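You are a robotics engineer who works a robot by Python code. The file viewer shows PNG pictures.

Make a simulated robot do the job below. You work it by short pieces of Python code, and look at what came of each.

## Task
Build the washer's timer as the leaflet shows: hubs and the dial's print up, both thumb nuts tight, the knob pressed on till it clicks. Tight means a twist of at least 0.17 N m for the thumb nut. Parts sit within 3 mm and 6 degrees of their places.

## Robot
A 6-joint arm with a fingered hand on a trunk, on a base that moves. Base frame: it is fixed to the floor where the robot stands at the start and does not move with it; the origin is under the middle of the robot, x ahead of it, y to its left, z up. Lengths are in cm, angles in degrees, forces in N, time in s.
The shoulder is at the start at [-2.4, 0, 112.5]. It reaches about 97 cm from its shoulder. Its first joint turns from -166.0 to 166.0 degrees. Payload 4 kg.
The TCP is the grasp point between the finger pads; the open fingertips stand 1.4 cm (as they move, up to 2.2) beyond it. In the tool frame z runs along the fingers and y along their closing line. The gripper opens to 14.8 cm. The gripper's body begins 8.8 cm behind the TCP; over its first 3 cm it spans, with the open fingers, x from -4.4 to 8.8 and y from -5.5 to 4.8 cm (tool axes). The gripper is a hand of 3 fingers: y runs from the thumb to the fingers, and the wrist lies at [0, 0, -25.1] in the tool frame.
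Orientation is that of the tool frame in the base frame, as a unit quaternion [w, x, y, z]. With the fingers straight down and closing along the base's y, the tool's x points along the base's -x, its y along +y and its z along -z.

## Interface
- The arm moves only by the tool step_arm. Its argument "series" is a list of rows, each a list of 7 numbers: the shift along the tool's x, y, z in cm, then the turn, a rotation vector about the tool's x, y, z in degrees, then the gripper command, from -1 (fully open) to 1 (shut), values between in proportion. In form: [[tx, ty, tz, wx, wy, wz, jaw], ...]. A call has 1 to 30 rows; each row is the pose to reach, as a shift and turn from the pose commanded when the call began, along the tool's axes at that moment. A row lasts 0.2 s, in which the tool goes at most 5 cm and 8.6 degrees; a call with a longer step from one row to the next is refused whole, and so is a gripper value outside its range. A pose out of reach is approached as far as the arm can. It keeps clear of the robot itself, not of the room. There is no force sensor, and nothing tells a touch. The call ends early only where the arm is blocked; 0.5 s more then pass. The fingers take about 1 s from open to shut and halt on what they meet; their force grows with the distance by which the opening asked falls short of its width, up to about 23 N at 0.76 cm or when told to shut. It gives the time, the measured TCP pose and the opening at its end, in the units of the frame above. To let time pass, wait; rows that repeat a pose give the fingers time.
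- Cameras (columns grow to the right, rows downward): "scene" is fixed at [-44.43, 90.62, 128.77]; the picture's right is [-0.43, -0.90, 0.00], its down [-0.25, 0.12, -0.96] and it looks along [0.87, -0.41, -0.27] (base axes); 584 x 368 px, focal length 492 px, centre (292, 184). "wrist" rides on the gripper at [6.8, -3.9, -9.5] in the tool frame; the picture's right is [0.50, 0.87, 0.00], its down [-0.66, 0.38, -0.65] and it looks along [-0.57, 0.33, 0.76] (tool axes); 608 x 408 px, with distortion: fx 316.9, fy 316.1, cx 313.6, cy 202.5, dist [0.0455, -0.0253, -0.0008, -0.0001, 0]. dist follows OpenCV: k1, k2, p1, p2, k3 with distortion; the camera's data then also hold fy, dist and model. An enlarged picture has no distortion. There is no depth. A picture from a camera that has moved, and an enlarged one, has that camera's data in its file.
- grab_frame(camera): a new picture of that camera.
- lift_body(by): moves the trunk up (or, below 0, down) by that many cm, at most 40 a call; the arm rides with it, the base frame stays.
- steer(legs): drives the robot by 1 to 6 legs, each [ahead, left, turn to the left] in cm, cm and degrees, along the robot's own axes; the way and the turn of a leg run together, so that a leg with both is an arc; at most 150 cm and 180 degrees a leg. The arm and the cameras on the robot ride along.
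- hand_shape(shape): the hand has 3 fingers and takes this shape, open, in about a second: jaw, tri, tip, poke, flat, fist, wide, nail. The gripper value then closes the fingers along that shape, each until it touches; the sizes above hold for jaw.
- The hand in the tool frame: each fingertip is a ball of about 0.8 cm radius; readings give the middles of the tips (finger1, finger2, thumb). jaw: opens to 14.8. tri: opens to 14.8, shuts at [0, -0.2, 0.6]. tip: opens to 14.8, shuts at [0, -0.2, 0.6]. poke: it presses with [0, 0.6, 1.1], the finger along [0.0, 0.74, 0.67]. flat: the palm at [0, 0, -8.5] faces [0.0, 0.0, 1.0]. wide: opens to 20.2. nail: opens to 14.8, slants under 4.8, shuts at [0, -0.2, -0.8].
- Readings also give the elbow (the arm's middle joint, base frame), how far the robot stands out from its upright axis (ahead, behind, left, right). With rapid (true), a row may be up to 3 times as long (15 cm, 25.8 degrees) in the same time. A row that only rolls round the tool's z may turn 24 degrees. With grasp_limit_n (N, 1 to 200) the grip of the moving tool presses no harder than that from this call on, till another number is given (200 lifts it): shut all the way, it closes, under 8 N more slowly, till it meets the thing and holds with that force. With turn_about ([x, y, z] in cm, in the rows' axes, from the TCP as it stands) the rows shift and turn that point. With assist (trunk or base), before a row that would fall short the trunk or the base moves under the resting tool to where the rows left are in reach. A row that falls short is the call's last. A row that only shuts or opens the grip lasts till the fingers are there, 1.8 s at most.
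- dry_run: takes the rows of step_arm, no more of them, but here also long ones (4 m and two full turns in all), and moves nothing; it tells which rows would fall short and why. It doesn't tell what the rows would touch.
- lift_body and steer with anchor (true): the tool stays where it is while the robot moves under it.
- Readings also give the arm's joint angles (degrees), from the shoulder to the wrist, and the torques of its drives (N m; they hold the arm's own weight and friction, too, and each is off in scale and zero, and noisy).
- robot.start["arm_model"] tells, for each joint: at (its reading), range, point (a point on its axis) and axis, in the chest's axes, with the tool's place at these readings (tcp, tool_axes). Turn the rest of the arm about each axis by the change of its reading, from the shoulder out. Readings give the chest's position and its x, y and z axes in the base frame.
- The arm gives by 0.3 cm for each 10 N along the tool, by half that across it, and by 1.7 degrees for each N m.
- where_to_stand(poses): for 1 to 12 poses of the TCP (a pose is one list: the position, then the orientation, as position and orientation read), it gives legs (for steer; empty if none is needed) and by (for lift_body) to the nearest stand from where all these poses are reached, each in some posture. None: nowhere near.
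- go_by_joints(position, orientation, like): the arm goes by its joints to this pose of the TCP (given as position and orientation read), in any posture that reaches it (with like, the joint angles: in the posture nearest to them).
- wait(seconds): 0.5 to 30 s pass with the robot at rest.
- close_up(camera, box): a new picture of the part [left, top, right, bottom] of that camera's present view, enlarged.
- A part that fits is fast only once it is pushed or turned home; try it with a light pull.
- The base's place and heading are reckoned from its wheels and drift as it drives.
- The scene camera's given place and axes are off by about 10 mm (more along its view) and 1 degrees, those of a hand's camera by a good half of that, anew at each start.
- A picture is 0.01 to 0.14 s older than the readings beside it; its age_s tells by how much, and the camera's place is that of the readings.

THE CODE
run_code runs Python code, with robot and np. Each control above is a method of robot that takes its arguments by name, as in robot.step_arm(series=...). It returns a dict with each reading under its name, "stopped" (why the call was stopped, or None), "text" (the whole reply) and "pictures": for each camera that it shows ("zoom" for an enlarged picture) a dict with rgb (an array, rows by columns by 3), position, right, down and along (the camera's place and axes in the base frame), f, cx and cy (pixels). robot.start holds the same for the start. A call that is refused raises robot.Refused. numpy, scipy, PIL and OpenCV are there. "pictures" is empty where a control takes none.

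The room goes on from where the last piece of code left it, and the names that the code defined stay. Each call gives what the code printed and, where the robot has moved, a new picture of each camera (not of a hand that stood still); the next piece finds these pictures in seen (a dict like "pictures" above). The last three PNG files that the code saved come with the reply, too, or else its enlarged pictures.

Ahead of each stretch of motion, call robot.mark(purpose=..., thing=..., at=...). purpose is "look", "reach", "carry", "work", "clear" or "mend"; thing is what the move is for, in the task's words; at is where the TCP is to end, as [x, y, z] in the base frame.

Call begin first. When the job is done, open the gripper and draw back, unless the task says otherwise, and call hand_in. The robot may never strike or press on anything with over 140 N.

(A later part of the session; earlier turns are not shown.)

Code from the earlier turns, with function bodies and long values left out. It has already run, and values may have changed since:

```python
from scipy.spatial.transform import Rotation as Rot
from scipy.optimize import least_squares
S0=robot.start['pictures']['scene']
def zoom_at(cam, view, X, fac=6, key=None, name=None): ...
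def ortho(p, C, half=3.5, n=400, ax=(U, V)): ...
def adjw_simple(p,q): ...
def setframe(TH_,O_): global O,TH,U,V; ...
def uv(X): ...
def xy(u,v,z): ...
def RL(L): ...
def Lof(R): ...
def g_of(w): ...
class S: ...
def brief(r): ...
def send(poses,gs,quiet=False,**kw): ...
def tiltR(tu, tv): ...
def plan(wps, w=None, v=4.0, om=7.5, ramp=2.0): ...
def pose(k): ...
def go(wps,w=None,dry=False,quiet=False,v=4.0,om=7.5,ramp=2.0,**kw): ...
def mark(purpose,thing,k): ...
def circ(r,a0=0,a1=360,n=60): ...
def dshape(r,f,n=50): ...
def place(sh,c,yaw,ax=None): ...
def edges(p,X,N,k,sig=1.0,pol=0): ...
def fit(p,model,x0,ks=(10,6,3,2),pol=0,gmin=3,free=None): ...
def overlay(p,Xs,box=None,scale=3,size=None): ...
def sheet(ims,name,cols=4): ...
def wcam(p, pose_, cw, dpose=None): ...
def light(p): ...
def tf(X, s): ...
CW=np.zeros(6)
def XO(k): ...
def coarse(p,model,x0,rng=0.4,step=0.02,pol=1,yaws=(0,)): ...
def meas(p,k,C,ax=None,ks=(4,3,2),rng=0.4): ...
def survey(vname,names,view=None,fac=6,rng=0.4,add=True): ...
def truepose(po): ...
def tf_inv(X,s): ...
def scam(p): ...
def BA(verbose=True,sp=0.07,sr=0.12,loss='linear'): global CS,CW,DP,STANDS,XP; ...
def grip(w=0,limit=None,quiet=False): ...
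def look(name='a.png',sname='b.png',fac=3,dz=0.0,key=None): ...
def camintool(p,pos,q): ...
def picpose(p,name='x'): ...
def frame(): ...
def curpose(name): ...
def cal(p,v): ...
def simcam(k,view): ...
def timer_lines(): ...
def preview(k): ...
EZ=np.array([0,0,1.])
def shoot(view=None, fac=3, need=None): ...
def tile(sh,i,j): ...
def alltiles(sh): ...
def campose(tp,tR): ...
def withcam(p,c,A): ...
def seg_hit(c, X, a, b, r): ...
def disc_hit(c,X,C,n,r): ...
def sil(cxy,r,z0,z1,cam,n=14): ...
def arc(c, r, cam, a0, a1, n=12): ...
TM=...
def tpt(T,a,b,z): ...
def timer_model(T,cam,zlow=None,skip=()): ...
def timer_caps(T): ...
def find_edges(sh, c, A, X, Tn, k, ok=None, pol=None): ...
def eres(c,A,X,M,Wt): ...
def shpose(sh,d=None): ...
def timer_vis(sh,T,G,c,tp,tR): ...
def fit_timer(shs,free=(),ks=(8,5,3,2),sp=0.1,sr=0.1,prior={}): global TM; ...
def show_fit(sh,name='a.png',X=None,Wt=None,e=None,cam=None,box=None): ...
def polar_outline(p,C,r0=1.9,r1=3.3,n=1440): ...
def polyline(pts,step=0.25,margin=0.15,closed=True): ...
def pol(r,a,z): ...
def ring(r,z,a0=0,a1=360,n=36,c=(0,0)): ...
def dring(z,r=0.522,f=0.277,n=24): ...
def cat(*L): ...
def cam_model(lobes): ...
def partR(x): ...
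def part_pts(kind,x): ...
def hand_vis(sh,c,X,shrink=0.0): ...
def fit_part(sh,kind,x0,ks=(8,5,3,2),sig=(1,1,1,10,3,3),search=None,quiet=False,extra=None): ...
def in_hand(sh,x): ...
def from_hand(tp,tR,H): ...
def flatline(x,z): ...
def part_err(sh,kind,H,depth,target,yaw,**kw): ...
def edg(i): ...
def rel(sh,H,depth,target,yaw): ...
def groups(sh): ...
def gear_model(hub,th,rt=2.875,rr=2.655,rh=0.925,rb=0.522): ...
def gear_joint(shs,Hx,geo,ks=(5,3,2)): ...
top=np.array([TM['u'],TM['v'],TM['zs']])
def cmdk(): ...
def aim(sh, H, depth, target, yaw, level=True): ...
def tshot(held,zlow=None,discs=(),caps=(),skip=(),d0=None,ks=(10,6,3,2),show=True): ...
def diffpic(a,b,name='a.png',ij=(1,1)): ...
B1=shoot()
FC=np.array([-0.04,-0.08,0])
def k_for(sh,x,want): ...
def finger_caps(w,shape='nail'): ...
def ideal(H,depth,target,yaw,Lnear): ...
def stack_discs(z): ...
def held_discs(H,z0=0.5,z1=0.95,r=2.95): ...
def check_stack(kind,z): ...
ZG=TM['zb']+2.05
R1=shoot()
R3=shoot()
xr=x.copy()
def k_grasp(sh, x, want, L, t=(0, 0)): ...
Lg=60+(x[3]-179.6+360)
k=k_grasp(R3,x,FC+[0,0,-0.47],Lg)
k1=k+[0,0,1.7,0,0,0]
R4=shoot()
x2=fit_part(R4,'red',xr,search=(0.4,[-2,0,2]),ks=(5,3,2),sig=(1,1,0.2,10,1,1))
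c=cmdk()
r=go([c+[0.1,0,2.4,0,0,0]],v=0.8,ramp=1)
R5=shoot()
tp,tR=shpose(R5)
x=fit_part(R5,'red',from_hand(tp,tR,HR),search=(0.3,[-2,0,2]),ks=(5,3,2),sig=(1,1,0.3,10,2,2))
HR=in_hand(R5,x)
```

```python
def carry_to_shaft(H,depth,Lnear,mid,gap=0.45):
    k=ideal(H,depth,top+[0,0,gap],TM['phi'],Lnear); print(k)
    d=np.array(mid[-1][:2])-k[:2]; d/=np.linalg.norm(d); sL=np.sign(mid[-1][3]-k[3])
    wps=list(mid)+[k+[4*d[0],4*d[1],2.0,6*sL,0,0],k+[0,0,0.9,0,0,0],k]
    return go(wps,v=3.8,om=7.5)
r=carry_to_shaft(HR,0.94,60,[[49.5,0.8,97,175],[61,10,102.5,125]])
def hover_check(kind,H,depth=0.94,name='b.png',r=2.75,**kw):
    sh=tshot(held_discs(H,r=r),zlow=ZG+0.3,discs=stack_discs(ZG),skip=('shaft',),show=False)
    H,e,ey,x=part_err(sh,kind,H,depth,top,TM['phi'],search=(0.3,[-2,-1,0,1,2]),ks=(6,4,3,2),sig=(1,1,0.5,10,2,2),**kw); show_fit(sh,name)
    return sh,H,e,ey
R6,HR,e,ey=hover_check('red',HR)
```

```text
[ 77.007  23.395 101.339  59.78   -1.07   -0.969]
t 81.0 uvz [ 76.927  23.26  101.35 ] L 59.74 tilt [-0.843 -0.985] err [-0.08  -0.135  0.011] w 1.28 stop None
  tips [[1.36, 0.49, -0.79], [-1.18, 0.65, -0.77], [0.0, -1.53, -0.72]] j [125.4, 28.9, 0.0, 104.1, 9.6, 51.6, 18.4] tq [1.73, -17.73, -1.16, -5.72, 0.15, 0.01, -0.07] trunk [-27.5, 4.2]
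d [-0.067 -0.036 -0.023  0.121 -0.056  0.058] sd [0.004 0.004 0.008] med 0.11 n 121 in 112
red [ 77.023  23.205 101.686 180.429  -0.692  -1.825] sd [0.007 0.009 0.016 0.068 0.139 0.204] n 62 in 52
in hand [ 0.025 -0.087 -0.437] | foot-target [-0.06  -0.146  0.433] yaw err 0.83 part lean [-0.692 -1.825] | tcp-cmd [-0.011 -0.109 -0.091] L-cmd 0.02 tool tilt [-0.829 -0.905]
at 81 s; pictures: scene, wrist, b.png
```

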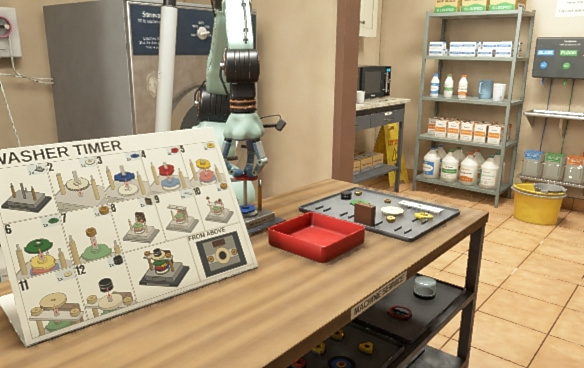

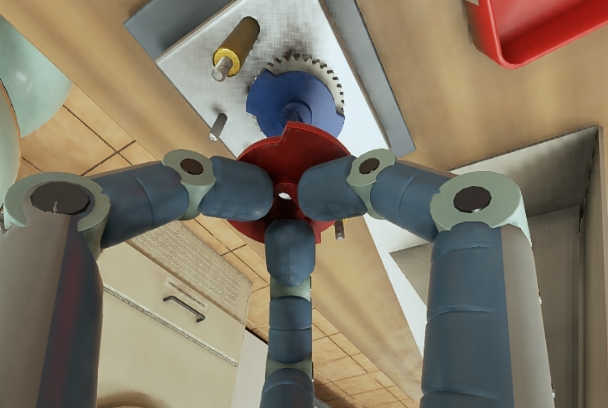

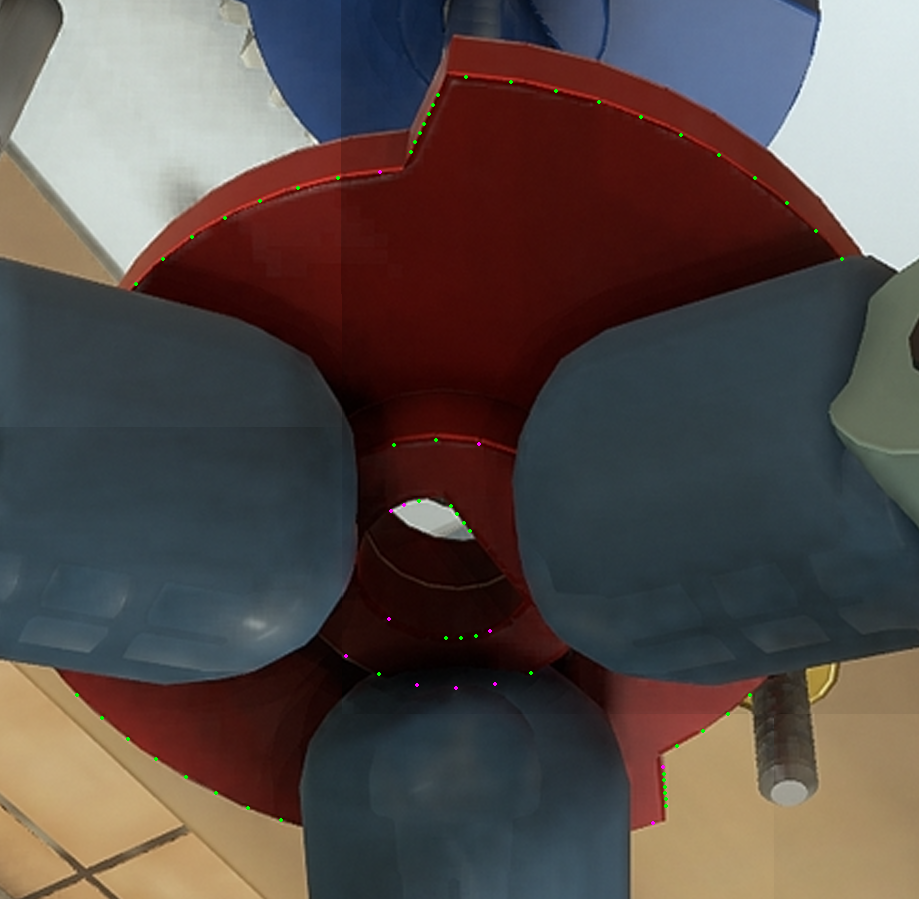

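```python
LOB={'blue':[(90,150),(270,330)],'red':[(150,270),(330,420)],'green':[(300,480)],'yellow':[(30,90),(210,270)]}
GEO=dict(rb=2.335,rl=2.868,th=0.94,hub=0.5,ri=0.522,fi=0.277)
def cam_model2(lobes,g):
    hub,th=g['hub'],g['th']; out=[]
    for i,(a,b) in enumerate(lobes):
        nx=lobes[(i+1)%len(lobes)][0]; nx+=360*np.ceil((b-nx)/360)
        out+=[polyline([pol(g['rb'],a-3,0),pol(g['rl'],a+3,0)],0.06,0.2,False)[:2] if False else seg(pol(g['rb'],a-3,0),pol(g['rl'],a+3,0),6),ring(g['rl'],0,a+5,b-5,int((b-a)/3)),seg(pol(g['rl'],b-3,0),pol(g['rb'],b+3,0),6),ring(g['rb'],0,b+6,nx-6,int((nx-b)/4))]
    X,T=cat(*out); D=dring(0,g['ri'],g['fi'],n=32)
    parts=[(X-[0,0,hub],T),(X-[0,0,th],T),D,(D[0]-[0,0,th],D[1]),(D[0]-[0,0,hub],D[1])]
    return cat(*parts)+(np.concatenate([[i]*len(q[0]) for i,q in enumerate(parts)]),)
def seg(a,b,n):
    a=np.array(a,float);b=np.array(b,float); t=np.linspace(0.2,0.8,n)[:,None]; return a+t*(b-a),np.tile((b-a)/np.linalg.norm(b-a),(n,1))
def self_vis(X,T,gi,cl,g):
    # cl: camera in the part's frame. groups: 0 top rim, 1 lower rim, 2 bore top, 3 bore bottom, 4 seam in the bore
    N=np.cross(T,EZ); d=cl-X; d/=np.linalg.norm(d,axis=1)[:,None]; face=np.sum(N*d,1)
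    Q=X+d*((0-X[:,2])/d[:,2])[:,None]; thru=(np.hypot(Q[:,0],Q[:,1])<g['ri']-0.03)&(Q[:,0]<g['fi']-0.03)
    return np.where(gi==1,face>0.12,np.where(gi>=3,thru&(gi==3),True)),np.where((gi==0)&(face>0),0.5,1.0)
def fit_cam(shs,kind,x0,free=(),ks=(6,4,3,2),sig=(1,1,0.5,10,3,3),quiet=False,model=None,geo=None):
    geo=GEO if geo is None else geo; model=model or (lambda g:cam_model2(LOB[kind],g))
    sh=shs; c,A=campose(*shpose(sh)); y=np.r_[x0,[geo[n] for n in free]]; y0=y.copy()
    def pts(y):
        g=dict(geo); g.update(zip(free,y[6:])); X,T,gi=model(g); R=partR(y); return xy(*y[:3])+R.apply(X),R.apply(T),(X,T,gi,R.inv().apply(c-xy(*y[:3])),g)
    for k in ks:
        X,T,loc=pts(y); ok,w=self_vis(*loc); M,Wt=find_edges(sh,c,A,X,T,k,ok&hand_vis(sh,c,X,0.08)); Wt=Wt*w; f_=max(0.7,k/5)
        def res(y):
            e=eres(c,A,pts(y)[0],M,Wt); return np.r_[np.sign(e)*f_*np.sqrt(np.log1p((e/f_)**2))/0.6,(y[:6]-y0[:6])/np.array(sig),(y[6:]-y0[6:])/0.05]
        s=least_squares(res,y,x_scale='jac'); y=s.x
    X=pts(y)[0]; e=eres(c,A,X,M,Wt); sh['out']=(e,Wt,X); sd=np.sqrt(np.diag(np.linalg.inv(s.jac.T@s.jac)))
    if not quiet: print(kind,y,'sd',sd[:6],'n',(Wt>0.3).sum(),'in',((np.abs(e)<0.6*Wt)&(Wt>0.3)).sum(),'hand',in_hand(sh,y[:6])[0])
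    return y
for sh_,kind,x0 in [(R3,'red',xr),(R1,'red',np.r_[47.16,0.217,90.39,-65.3,0,0]),(B1,'blue',np.r_[71.4,0.605,90.217,100.14,0,0])]:
    tl=set(sh_['tiles']); 
    _tile=tile
    def tile(sh,i,j):
        if (i,j) in sh['tiles'] or np.allclose(sh['cmd'][0],S.p): return _tile(sh,i,j)
        o=dict(next(iter(sh['tiles'].values()))); o['rgb']=np.zeros_like(o['rgb']); o.pop('_b',None); return o
    y=fit_cam(sh_,kind,np.r_[x0[:4],0,0],free=('rb','th','hub','ri','fi'),sig=(1,1,0.5,10,0.1,0.1))
    tile=_tile
show_fit(R3,'a.png')
```

```text
red [ 47.4    -0.099  90.098 -57.403  -0.076   0.111   2.324   1.004   0.498   0.517   0.275] sd [0.006 0.002 0.011 0.08  0.078 0.079] n 220 in 192 hand [ 0.15  -0.165  2.474]
red [ 47.18    0.212  90.421 -65.23   -0.039   0.092   2.323   1.      0.493   0.518   0.275] sd [0.006 0.002 0.011 0.076 0.077 0.08 ] n 229 in 212 hand [-0.088 -0.352  3.207]
blue [ 71.378   0.59   90.253 100.102   0.103   0.05    2.325   1.026   0.491   0.523   0.277] sd [0.006 0.004 0.011 0.056 0.079 0.077] n 214 in 183 hand [ 0.335 -0.031  2.285]
at 81 s; pictures: a.png
```

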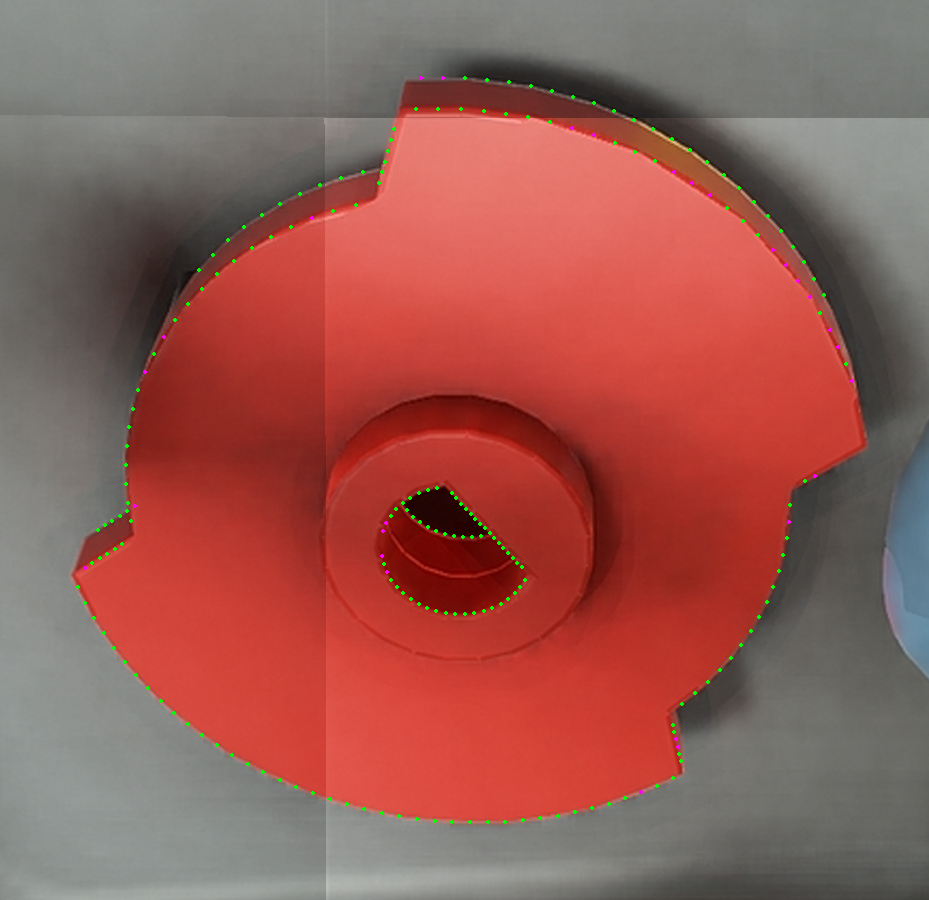

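```python
GEO.update(rb=2.324,th=1.0,hub=0.495,ri=0.519,fi=0.276); ZG=TM['zb']+2.09
_tile0=tile
def tile(sh,i,j):
    if (i,j) in sh['tiles'] or (np.allclose(sh['cmd'][0],S.p) and sh['w']==S.r['gripper_width']): return _tile0(sh,i,j)
    o=dict(next(iter(sh['tiles'].values()))); o['rgb']=np.zeros_like(o['rgb']); o.pop('_b',None); return o
for sh in (R4,R5,R6):
    x=fit_cam(sh,'red',from_hand(*shpose(sh),HR)); H=in_hand(sh,x); n=H[1].apply(EZ); print('   lean in hand',np.degrees(n[:2]))
HR=H; show_fit(R6,'a.png'); e,ey=rel(R6,HR,1.0,top,TM['phi'])
```

```text
red [ 47.383  -0.072  90.225 -57.299  -0.243   0.195] sd [0.005 0.002 0.008 0.076 0.115 0.095] n 129 in 103 hand [-0.004 -0.059 -0.534]
   lean in hand [-0.096 -0.12 ]
red [ 47.361  -0.03   92.573 -57.379   0.777  -0.318] sd [0.005 0.002 0.008 0.074 0.12  0.106] n 124 in 88 hand [-0.002 -0.078 -0.432]
   lean in hand [ 1.017 -0.185]
red [  77.03    23.199  101.681 -179.532   -0.497   -2.282] sd [0.004 0.004 0.009 0.116 0.102 0.127] n 114 in 93 hand [ 0.023 -0.095 -0.432]
   lean in hand [ 2.733 -2.106]
foot-target [-0.057 -0.141  0.368] yaw err 0.86 lean [-0.497 -2.282] | tcp-cmd [-0.011 -0.109 -0.091] L-cmd 0.02 tool tilt [-0.829 -0.905]
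at 81 s; pictures: a.png
```

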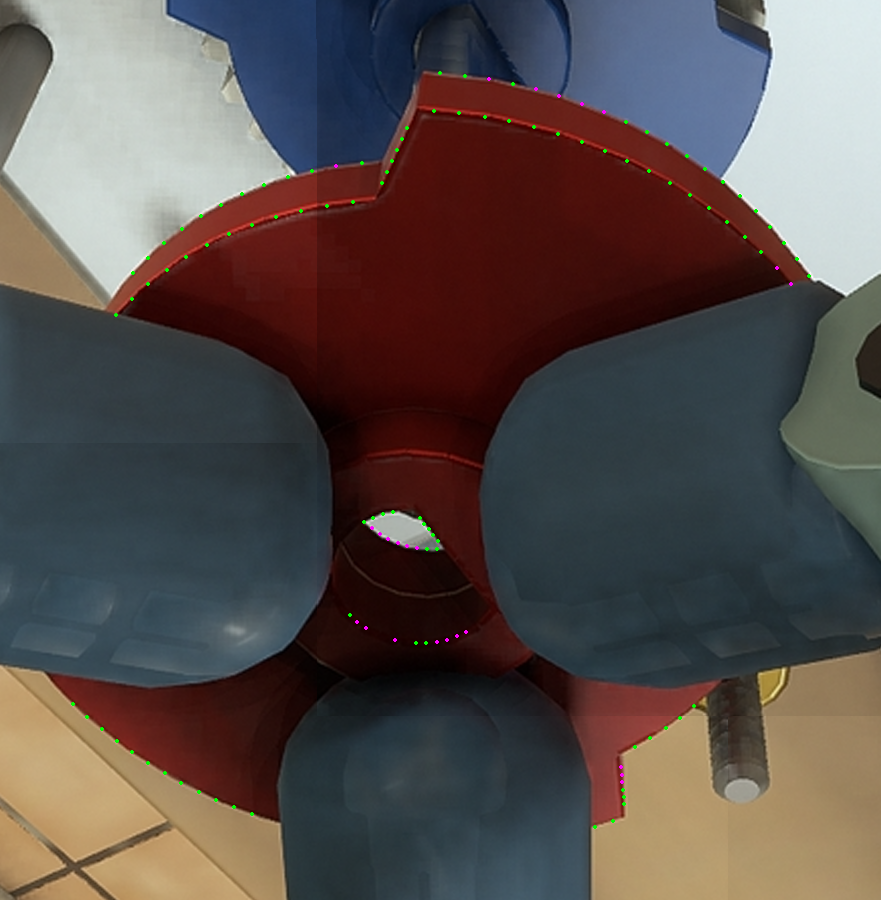

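```python
def hover_check(kind,H,depth=1.0,name='b.png',r=2.75,search=True):
    sh=tshot(held_discs(H,z1=1.0,r=r),zlow=ZG+0.3,discs=stack_discs(ZG),skip=('shaft',),show=False)
    x=from_hand(*shpose(sh),H)
    if search: x=fit_part(sh,kind,x,search=(0.2,[-2,-1,0,1,2]),ks=(6,4),sig=(1,1,0.5,10,2,2),quiet=True)
    x=fit_cam(sh,kind,x); H=in_hand(sh,x); show_fit(sh,name); print('   lean in hand',np.degrees(H[1].apply(EZ)[:2]))
    e,ey=rel(sh,H,depth,top,TM['phi']); return sh,H,e,ey
k=aim(R6,HR,1.0,top+[0,0,0.15],TM['phi']); print(cmdk(),k)
r=go([k],v=0.3,om=1.5,ramp=1)
R7,HR,e,ey=hover_check('red',HR)
```

```text
[ 77.007  23.395 101.339  59.78   -1.07   -0.969] [ 77.07   23.559 101.119  58.895  -1.616  -3.226]
t 81.8 uvz [ 77.074  23.504 101.1  ] L 58.67 tilt [-1.386 -3.194] err [ 0.004 -0.055 -0.019] w 1.28 stop None
  tips [[1.36, 0.49, -0.79], [-1.18, 0.65, -0.77], [0.0, -1.53, -0.72]] j [126.6, 29.8, 0.0, 103.2, 11.9, 53.0, 16.7] tq [2.04, -18.04, -0.82, -5.55, 0.22, 0.02, -0.11] trunk [-27.5, 4.2]
d [ 0.04  -0.08  -0.086  0.137 -0.096  0.042] sd [0.004 0.003 0.008] med 0.17 n 127 in 111
red [ 77.096  23.426 101.509 179.568  -0.243   0.049] sd [0.003 0.004 0.009 0.115 0.099 0.123] n 115 in 92 hand [ 0.022 -0.093 -0.423]
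   lean in hand [ 2.874 -2.048]
foot-target [0.005 0.045 0.195] yaw err -0.03 lean [-0.243  0.049] | tcp-cmd [-0.009 -0.065 -0.037] L-cmd -0.20 tool tilt [-1.293 -3.227]
at 82 s; pictures: scene, wrist, b.png
```

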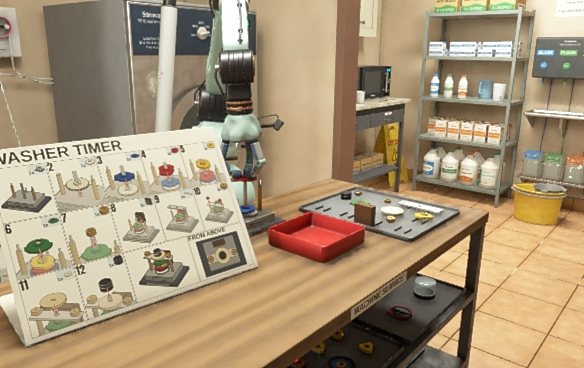

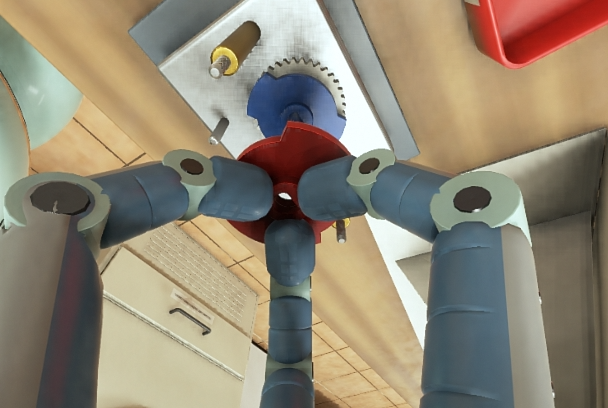

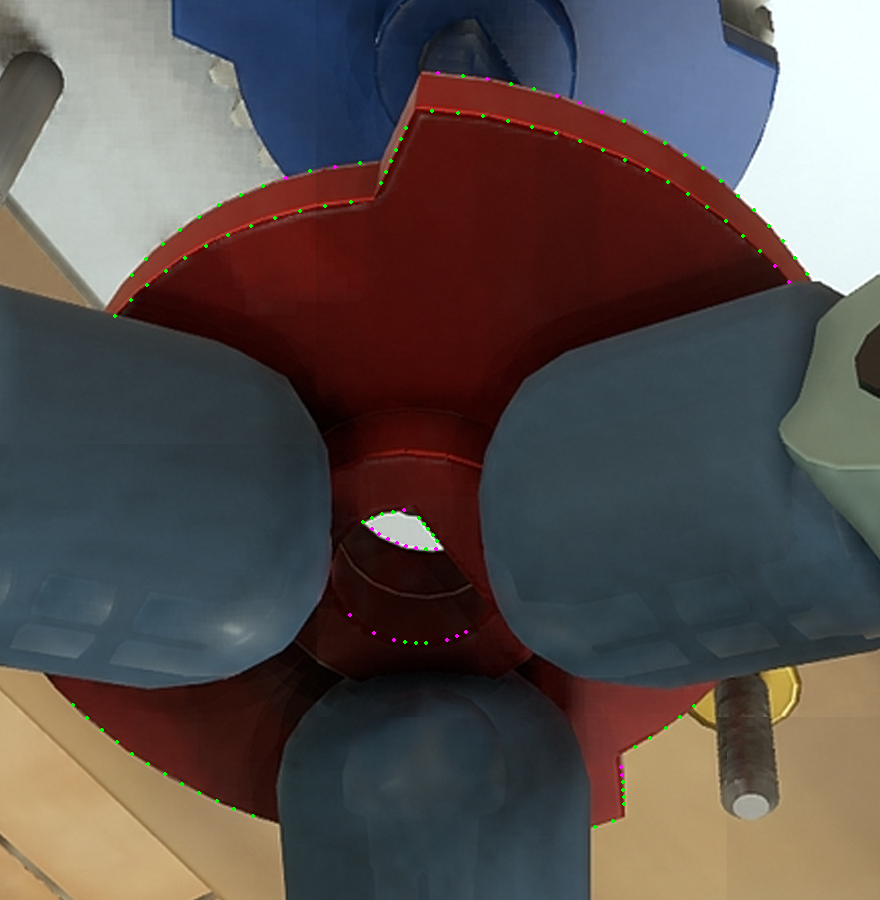

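```python
k=cmdk()+[-0.005,-0.035,-0.1,0,0,0]
r=go([k,k+[0,0,-0.45,0,0,0]],v=0.2,ramp=1)
R8,HR,e,ey=hover_check('red',HR)
```

```text
t 82.9 uvz [ 77.076  23.482 100.65 ] L 58.81 tilt [-1.375 -3.312] err [ 0.011 -0.042  0.081] w 1.29 stop None
  tips [[1.36, 0.49, -0.79], [-1.18, 0.65, -0.77], [0.0, -1.53, -0.72]] j [126.7, 30.3, 0.0, 103.6, 12.1, 52.2, 16.5] tq [2.7, -17.79, -1.09, -5.01, -0.08, 0.16, -0.15] trunk [-27.5, 4.2]
d [ 0.135 -0.089  0.008  0.174 -0.12   0.015] sd [0.003 0.003 0.007] med 0.22 n 133 in 115
red [ 76.977  23.236 101.122 180.265  -0.577  -0.031] sd [0.008 0.012 0.027 0.12  0.232 0.28 ] n 64 in 44 hand [ 0.277 -0.207 -0.538]
   lean in hand [ 3.207 -1.915]
foot-target [-0.108 -0.143 -0.191] yaw err 0.67 lean [-0.577 -0.031] | tcp-cmd [ 0.043 -0.004 -0.006] L-cmd -0.15 tool tilt [-1.312 -3.193]
at 83 s; pictures: scene, wrist, b.png
```

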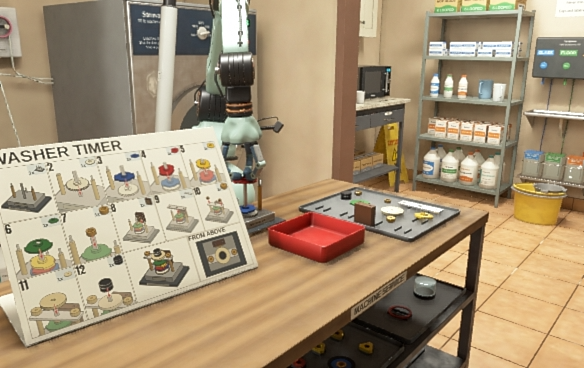

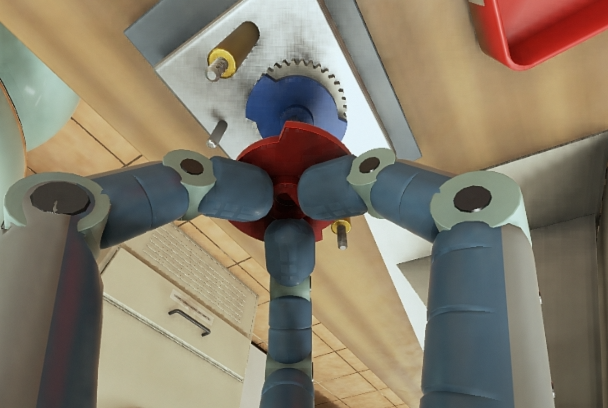

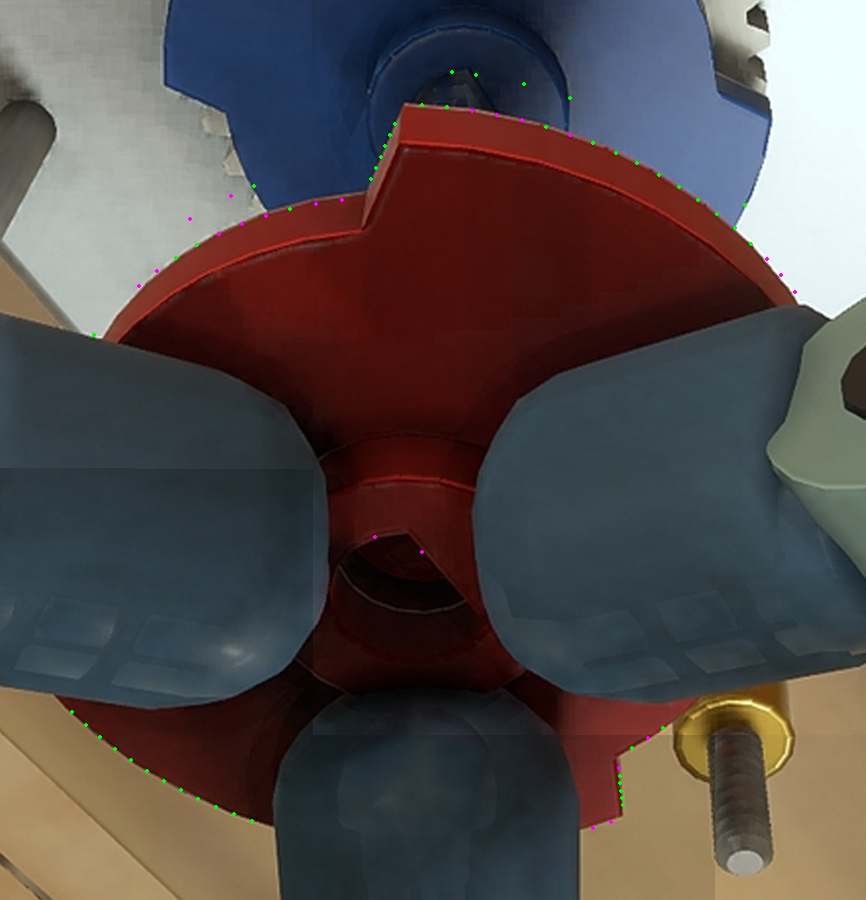

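```python
HR=in_hand(R7,np.array([77.096,23.426,101.509,179.568,-0.243,0.049]))
x=fit_cam(R8,'red',from_hand(*shpose(R8),HR)); HR=in_hand(R8,x); print(np.degrees(HR[1].apply(EZ)[:2])); e,ey=rel(R8,HR,1.0,top,TM['phi']); show_fit(R8,'b.png')
p=look('a.png',None,fac=6)
```

```text
red [ 77.119  23.446 100.997 180.827   0.336   2.356] sd [0.004 0.004 0.009 0.112 0.098 0.117] n 104 in 97 hand [ 0.046 -0.087 -0.428]
[ 1.259 -0.264]
foot-target [ 0.018  0.025 -0.316] yaw err 1.22 lean [0.336 2.356] | tcp-cmd [ 0.043 -0.004 -0.006] L-cmd -0.15 tool tilt [-1.312 -3.193]
at 83 s; pictures: b.png, a.png
```

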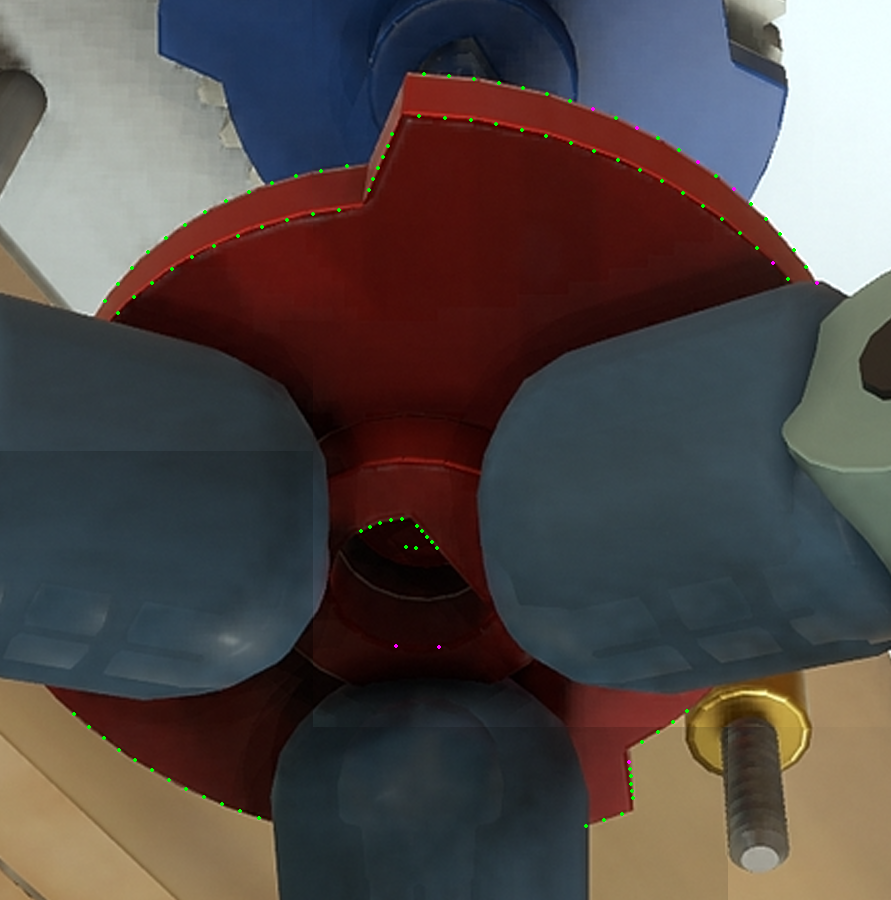

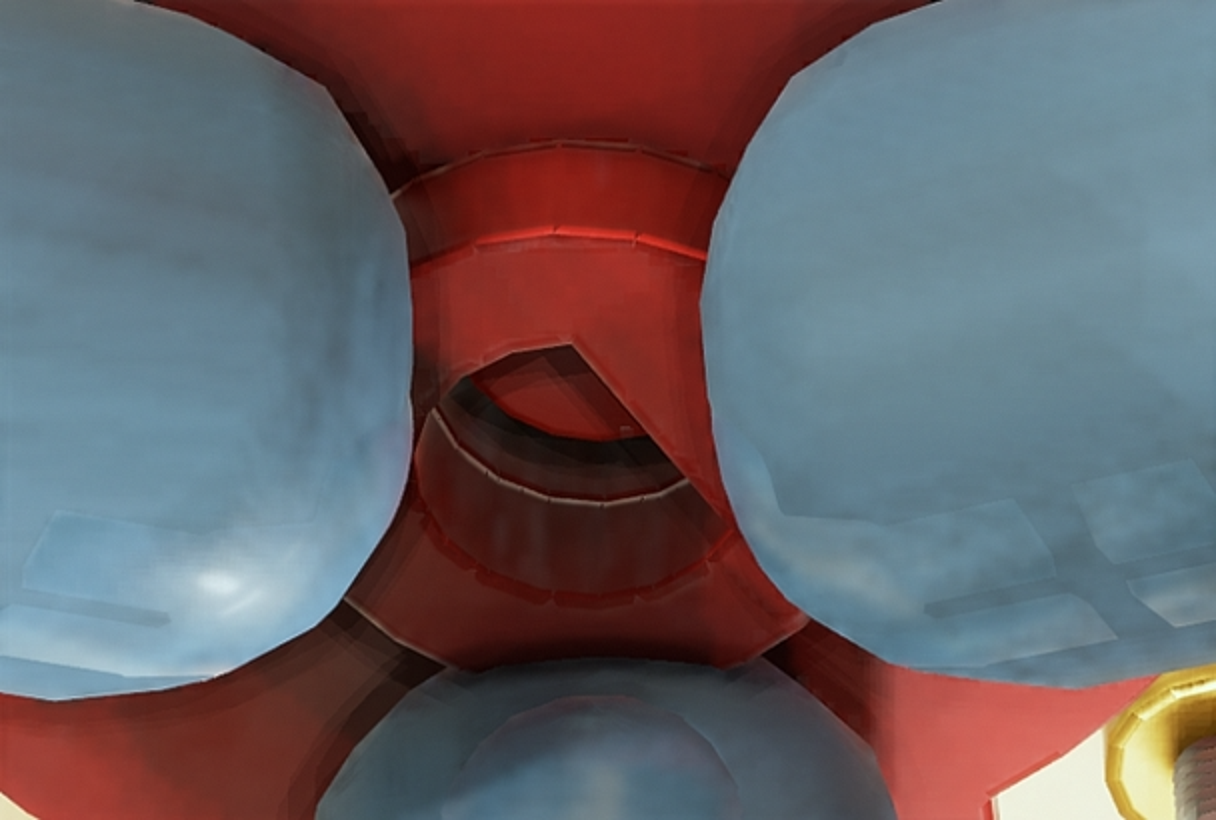

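```python
k=aim(R8,HR,1.0,top+[-0.02,-0.02,-0.6],TM['phi']); print(cmdk(),k)
k2=k+[0,0,-(TM['zs']-0.6-ZG)+0.1,0,0,0]
mark('carry','red cam',k2)
r=go([k],v=0.2,om=1.0,ramp=1,quiet=True)
r=go([k2],v=0.7,ramp=2)
p=look('b.png',None,fac=2)
```

```text
[ 77.065  23.524 100.569  58.895  -1.616  -3.226] [ 77.025  23.456 100.289  57.692  -1.297  -0.842]
t 86.6 uvz [77.253 23.414 94.53 ] L 57.48 tilt [-0.869 -0.854] err [ 0.228 -0.042 -0.012] w 1.31 stop None
  tips [[1.36, 0.49, -0.79], [-1.14, 0.62, -0.78], [0.0, -1.53, -0.72]] j [124.7, 35.1, 0.0, 107.1, 11.2, 42.6, 19.0] tq [1.56, -19.59, -1.04, -4.71, 0.29, -0.01, -0.15] trunk [-27.5, 4.2]
at 87 s; pictures: scene, wrist, b.png
```

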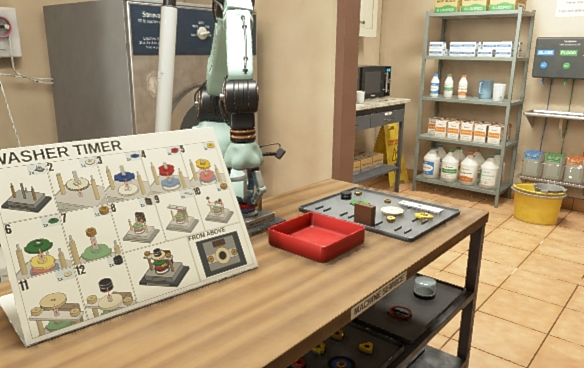

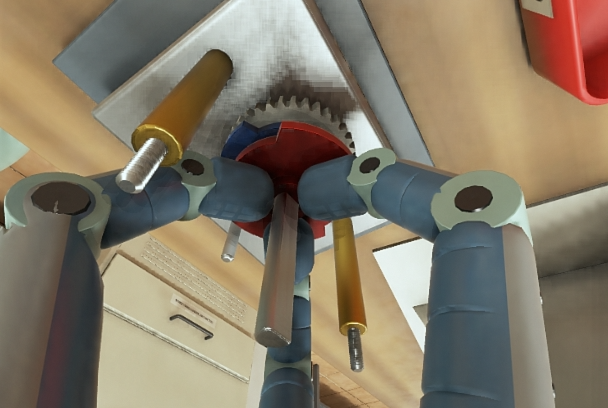

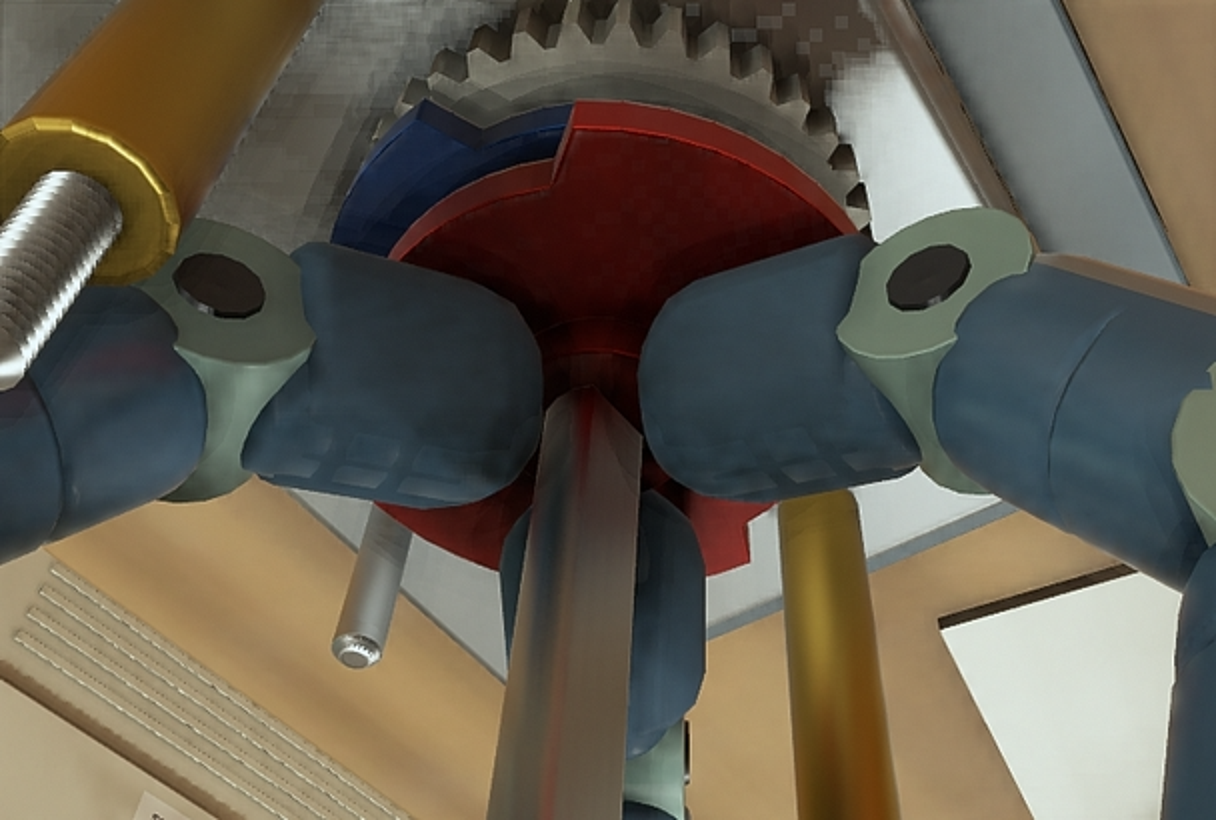

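```python
k=cmdk(); mark('clear','red cam',[k[0],k[1],102])
r=grip(2.9,quiet=True)
r=go([k+[0,0,4,0,0,0],[TM['u'],TM['v'],101.8,60,0,0]],v=3.0)
def check_stack(kind,z):
    sh=tshot([],zlow=z+0.4,discs=stack_discs(z),show=False)
    x=fit_part(sh,kind,[TM['u'],TM['v'],z,179.6,0,0],search=(0.04,[-4,-2,0,2,4]),ks=(4,3,2),sig=(0.05,0.05,1,10,0.5,0.5),extra=lambda c,X:~seg_hit(c,X,tpt(TM,0,0,z+0.1),tpt(TM,0,0,TM['zs']),0.6)); show_fit(sh)
    print('offset',x[:3]-[TM['u'],TM['v'],TM['zb']]); return x
x=check_stack('red',ZG+1.0)
```

```text
t 89.3 uvz [ 77.351  23.388 101.65 ] L 59.85 tilt [-0.123  0.105] err [ 0.256  0.008 -0.15 ] w 2.86 stop None
  tips [[2.03, 1.14, -0.78], [-2.04, 1.09, -0.81], [-0.07, -2.3, -0.8]] j [125.0, 28.4, 0.0, 103.9, 7.8, 52.3, 19.9] tq [2.08, -18.06, -0.93, -5.26, 0.04, 0.1, -0.13] trunk [-27.5, 4.2]
d [-0.073 -0.087 -0.028  0.016 -0.098  0.01 ] sd [0.003 0.004 0.006] med 0.21 n 219 in 177
red [ 77.077  23.37   94.884 183.58   -0.024   0.369] sd [0.005 0.005 0.017 0.069 0.158 0.191] n 111 in 81
offset [-0.018 -0.01   3.108]
at 89 s; pictures: scene, wrist, a.png
```

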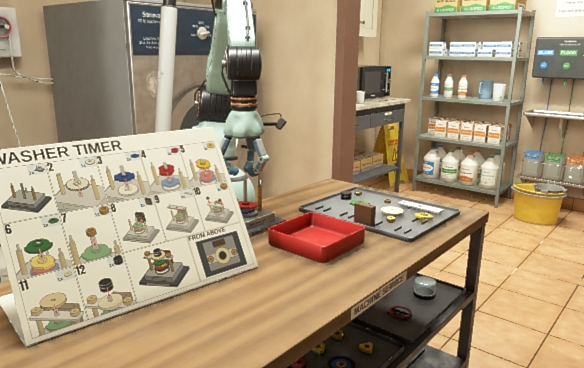

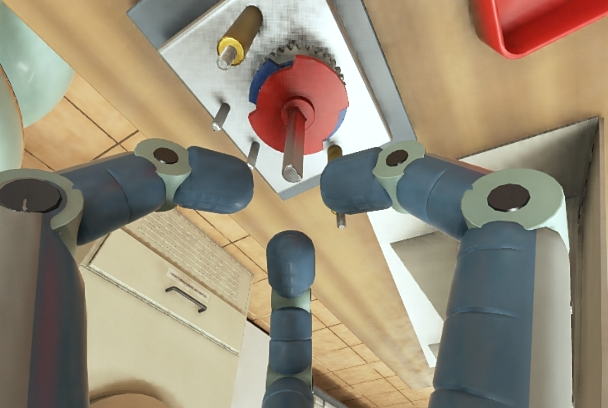

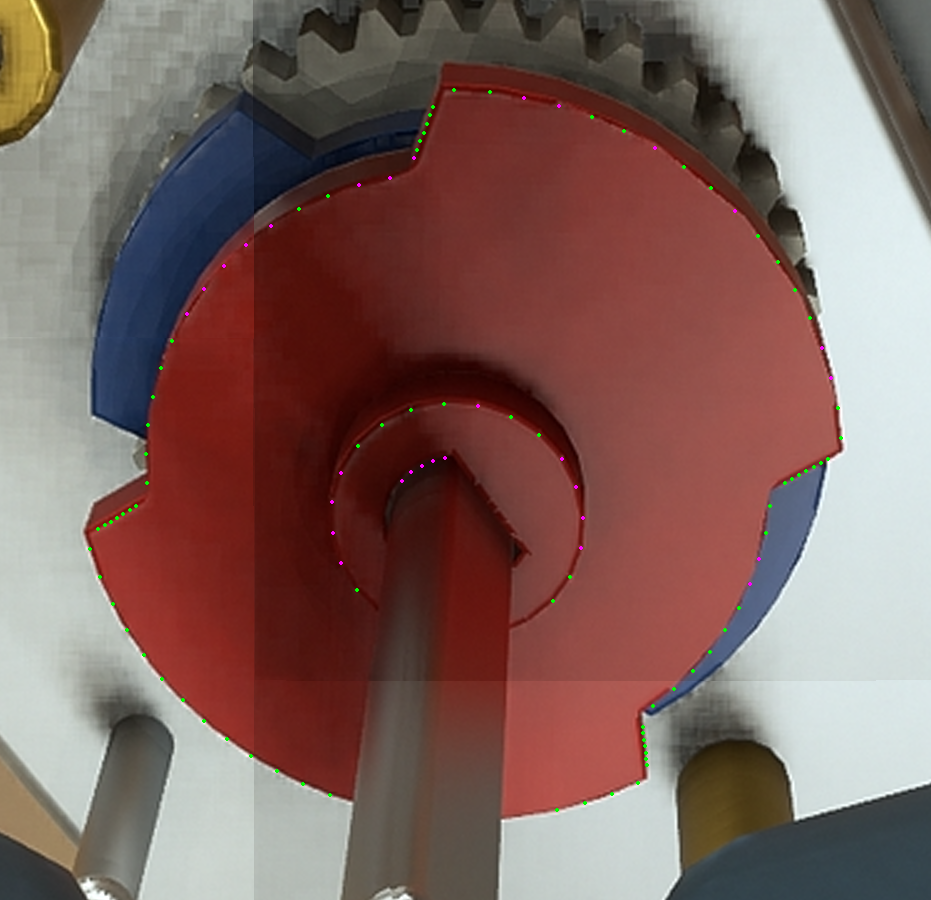

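```python
ZG=TM['zb']+3.10
# picture taken before the release
pp=dict(p); po=picpose(pp); cam_=wcam(pp,po,CW)
x0=from_hand(po[0],po[1],HR)
def m(y):
    X,T,gi=cam_model2(LOB['red'],GEO); R=partR(y); c=R.inv().apply(cam_['position']-xy(*x0[:3])); ok,w=self_vis(X,T,gi,c,GEO)
    Xw=xy(*y[:3])+R.apply(X); return Xw[msk],R.apply(np.cross(T,EZ))[msk]
X,T,gi=cam_model2(LOB['red'],GEO); R=partR(x0); Xw=xy(*x0[:3])+R.apply(X); msk=self_vis(X,T,gi,R.inv().apply(cam_['position']-xy(*x0[:3])),GEO)[0]&(gi<2)
for a,b,r_ in finger_caps(1.3): msk&=~seg_hit(cam_['position'],Xw,po[0]+po[1].apply(a),po[0]+po[1].apply(b),r_)
y,inf=fit(cam_,m,x0,ks=(8,6,4,3,2),free=[0,1,2,3]); print(x0,y,inf); overlay(cam_,[m(y)[0]],size=700).save('b.png')
sh=tshot([],zlow=ZG+0.4,discs=stack_discs(ZG),show=False)
c,A=campose(*shpose(sh)); pz=withcam(zoom_at('wrist',withcam(sh['view'],c,A),tpt(TM,0,0,ZG),fac=3),c,A)
Xs=[part_pts('blue',[TM['u'],TM['v'],ZG-1,179.6,0,0])[0],part_pts('red',[TM['u'],TM['v'],ZG,179.6,0,0])[0],place(dshape(0.485,0.241,n=30),xy(*top),179.6)[0]]
overlay(pz,Xs,size=900).save('a.png')
```

```text
[ 77.207  23.34   94.889 179.623  -0.146   0.234] [ 77.292  23.455  94.599 183.63   -0.146   0.234] (0.64, 50, 87)
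d [-0.073 -0.087 -0.028  0.015 -0.098  0.01 ] sd [0.003 0.004 0.006] med 0.21 n 219 in 180
at 89 s; pictures: b.png, a.png
```

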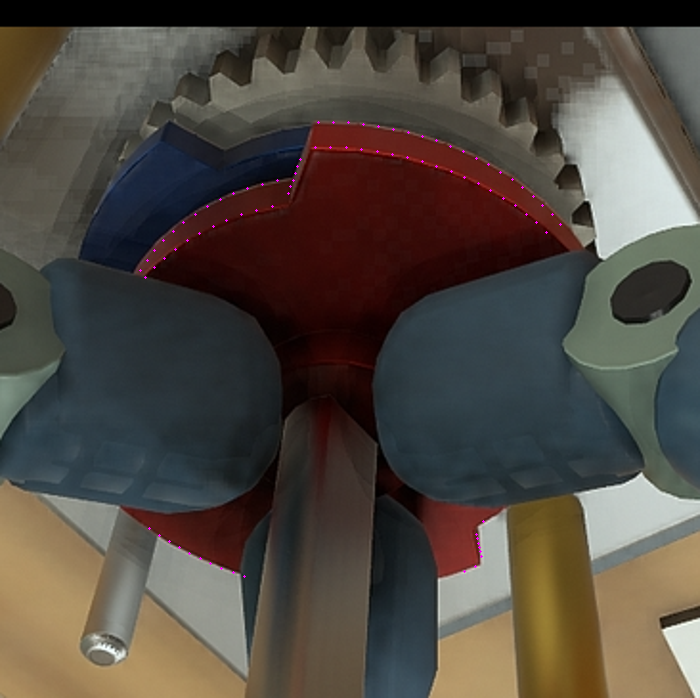

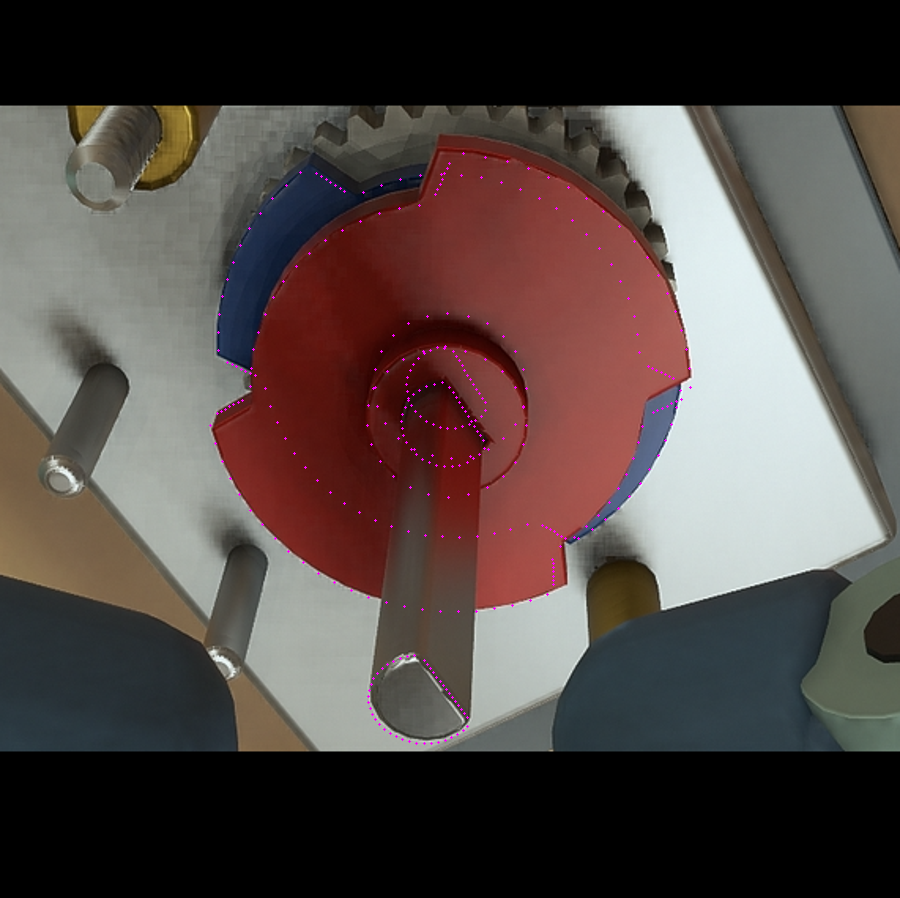

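```python
xs=np.array([TM['u'],TM['v'],ZG,183.6,0,0])
k=k_grasp(sh,xs,[0.0,-0.08,-0.40],62); print(k)
mark('mend','red cam',k)
r=go([k+[0,0,2,0,0,0],k],v=2.2,ramp=1.5,quiet=True)
r=grip(0,limit=6)
r=go([k+[0,0,0,-4.2,0,0]],om=2,ramp=1)
def yaw_on_shaft(kind,z,yaw0=179.6):
    sh=shoot(); c,A=campose(*shpose(sh)); tp,tR=shpose(sh)
    x=from_hand(tp,tR,(np.array([0,-0.08,-0.42]),Rot.identity())); x[3:]=[yaw0,0,0]
    ex=lambda c,X:~seg_hit(c,X,xy(x[0],x[1],x[2]+0.1),xy(x[0],x[1],TM['zs']),0.62)&~seg_hit(c,X,tpt(TM,0,-4.76,TM['zb']),tpt(TM,0,-4.76,TM['zt']),0.65)
    x=fit_part(sh,kind,x,search=(0.08,[-6,-4,-2,0,2,4,6]),ks=(6,4,3,2),sig=(0.1,0.1,0.1,10,1,1),extra=ex); show_fit(sh,'b.png'); return x
x=yaw_on_shaft('red',ZG)
```

```text
[76.977 23.429 94.483 62.     0.     0.   ]
t 92.0 uvz [77.139 23.479 94.57 ] L 61.74 tilt [-0.011  0.114] err [0.162 0.051 0.087] w 1.15 stop None
  tips [[1.15, 0.65, -0.8], [-1.22, 0.64, -0.71], [0.06, -1.48, -0.79]] j [124.0, 35.1, 0.0, 106.9, 9.2, 42.5, 17.0] tq [1.55, -19.18, -0.85, -4.74, 0.18, 0.23, -0.06] trunk [-27.5, 4.2]
t 93.3 uvz [77.146 23.498 94.55 ] L 57.69 tilt [-0.007  0.114] err [0.169 0.069 0.067] w 1.17 stop None
  tips [[1.15, 0.65, -0.8], [-1.22, 0.64, -0.71], [0.06, -1.48, -0.79]] j [124.0, 35.2, 0.0, 106.9, 9.1, 42.5, 21.1] tq [1.75, -17.97, -0.5, -4.34, 0.14, 0.01, -0.05] trunk [-27.5, 4.2]
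red [ 77.067  23.324  94.801 180.09    0.035   0.082] sd [0.008 0.01  0.019 0.077 0.163 0.213] n 48 in 41
at 93 s; pictures: scene, wrist, b.png
```

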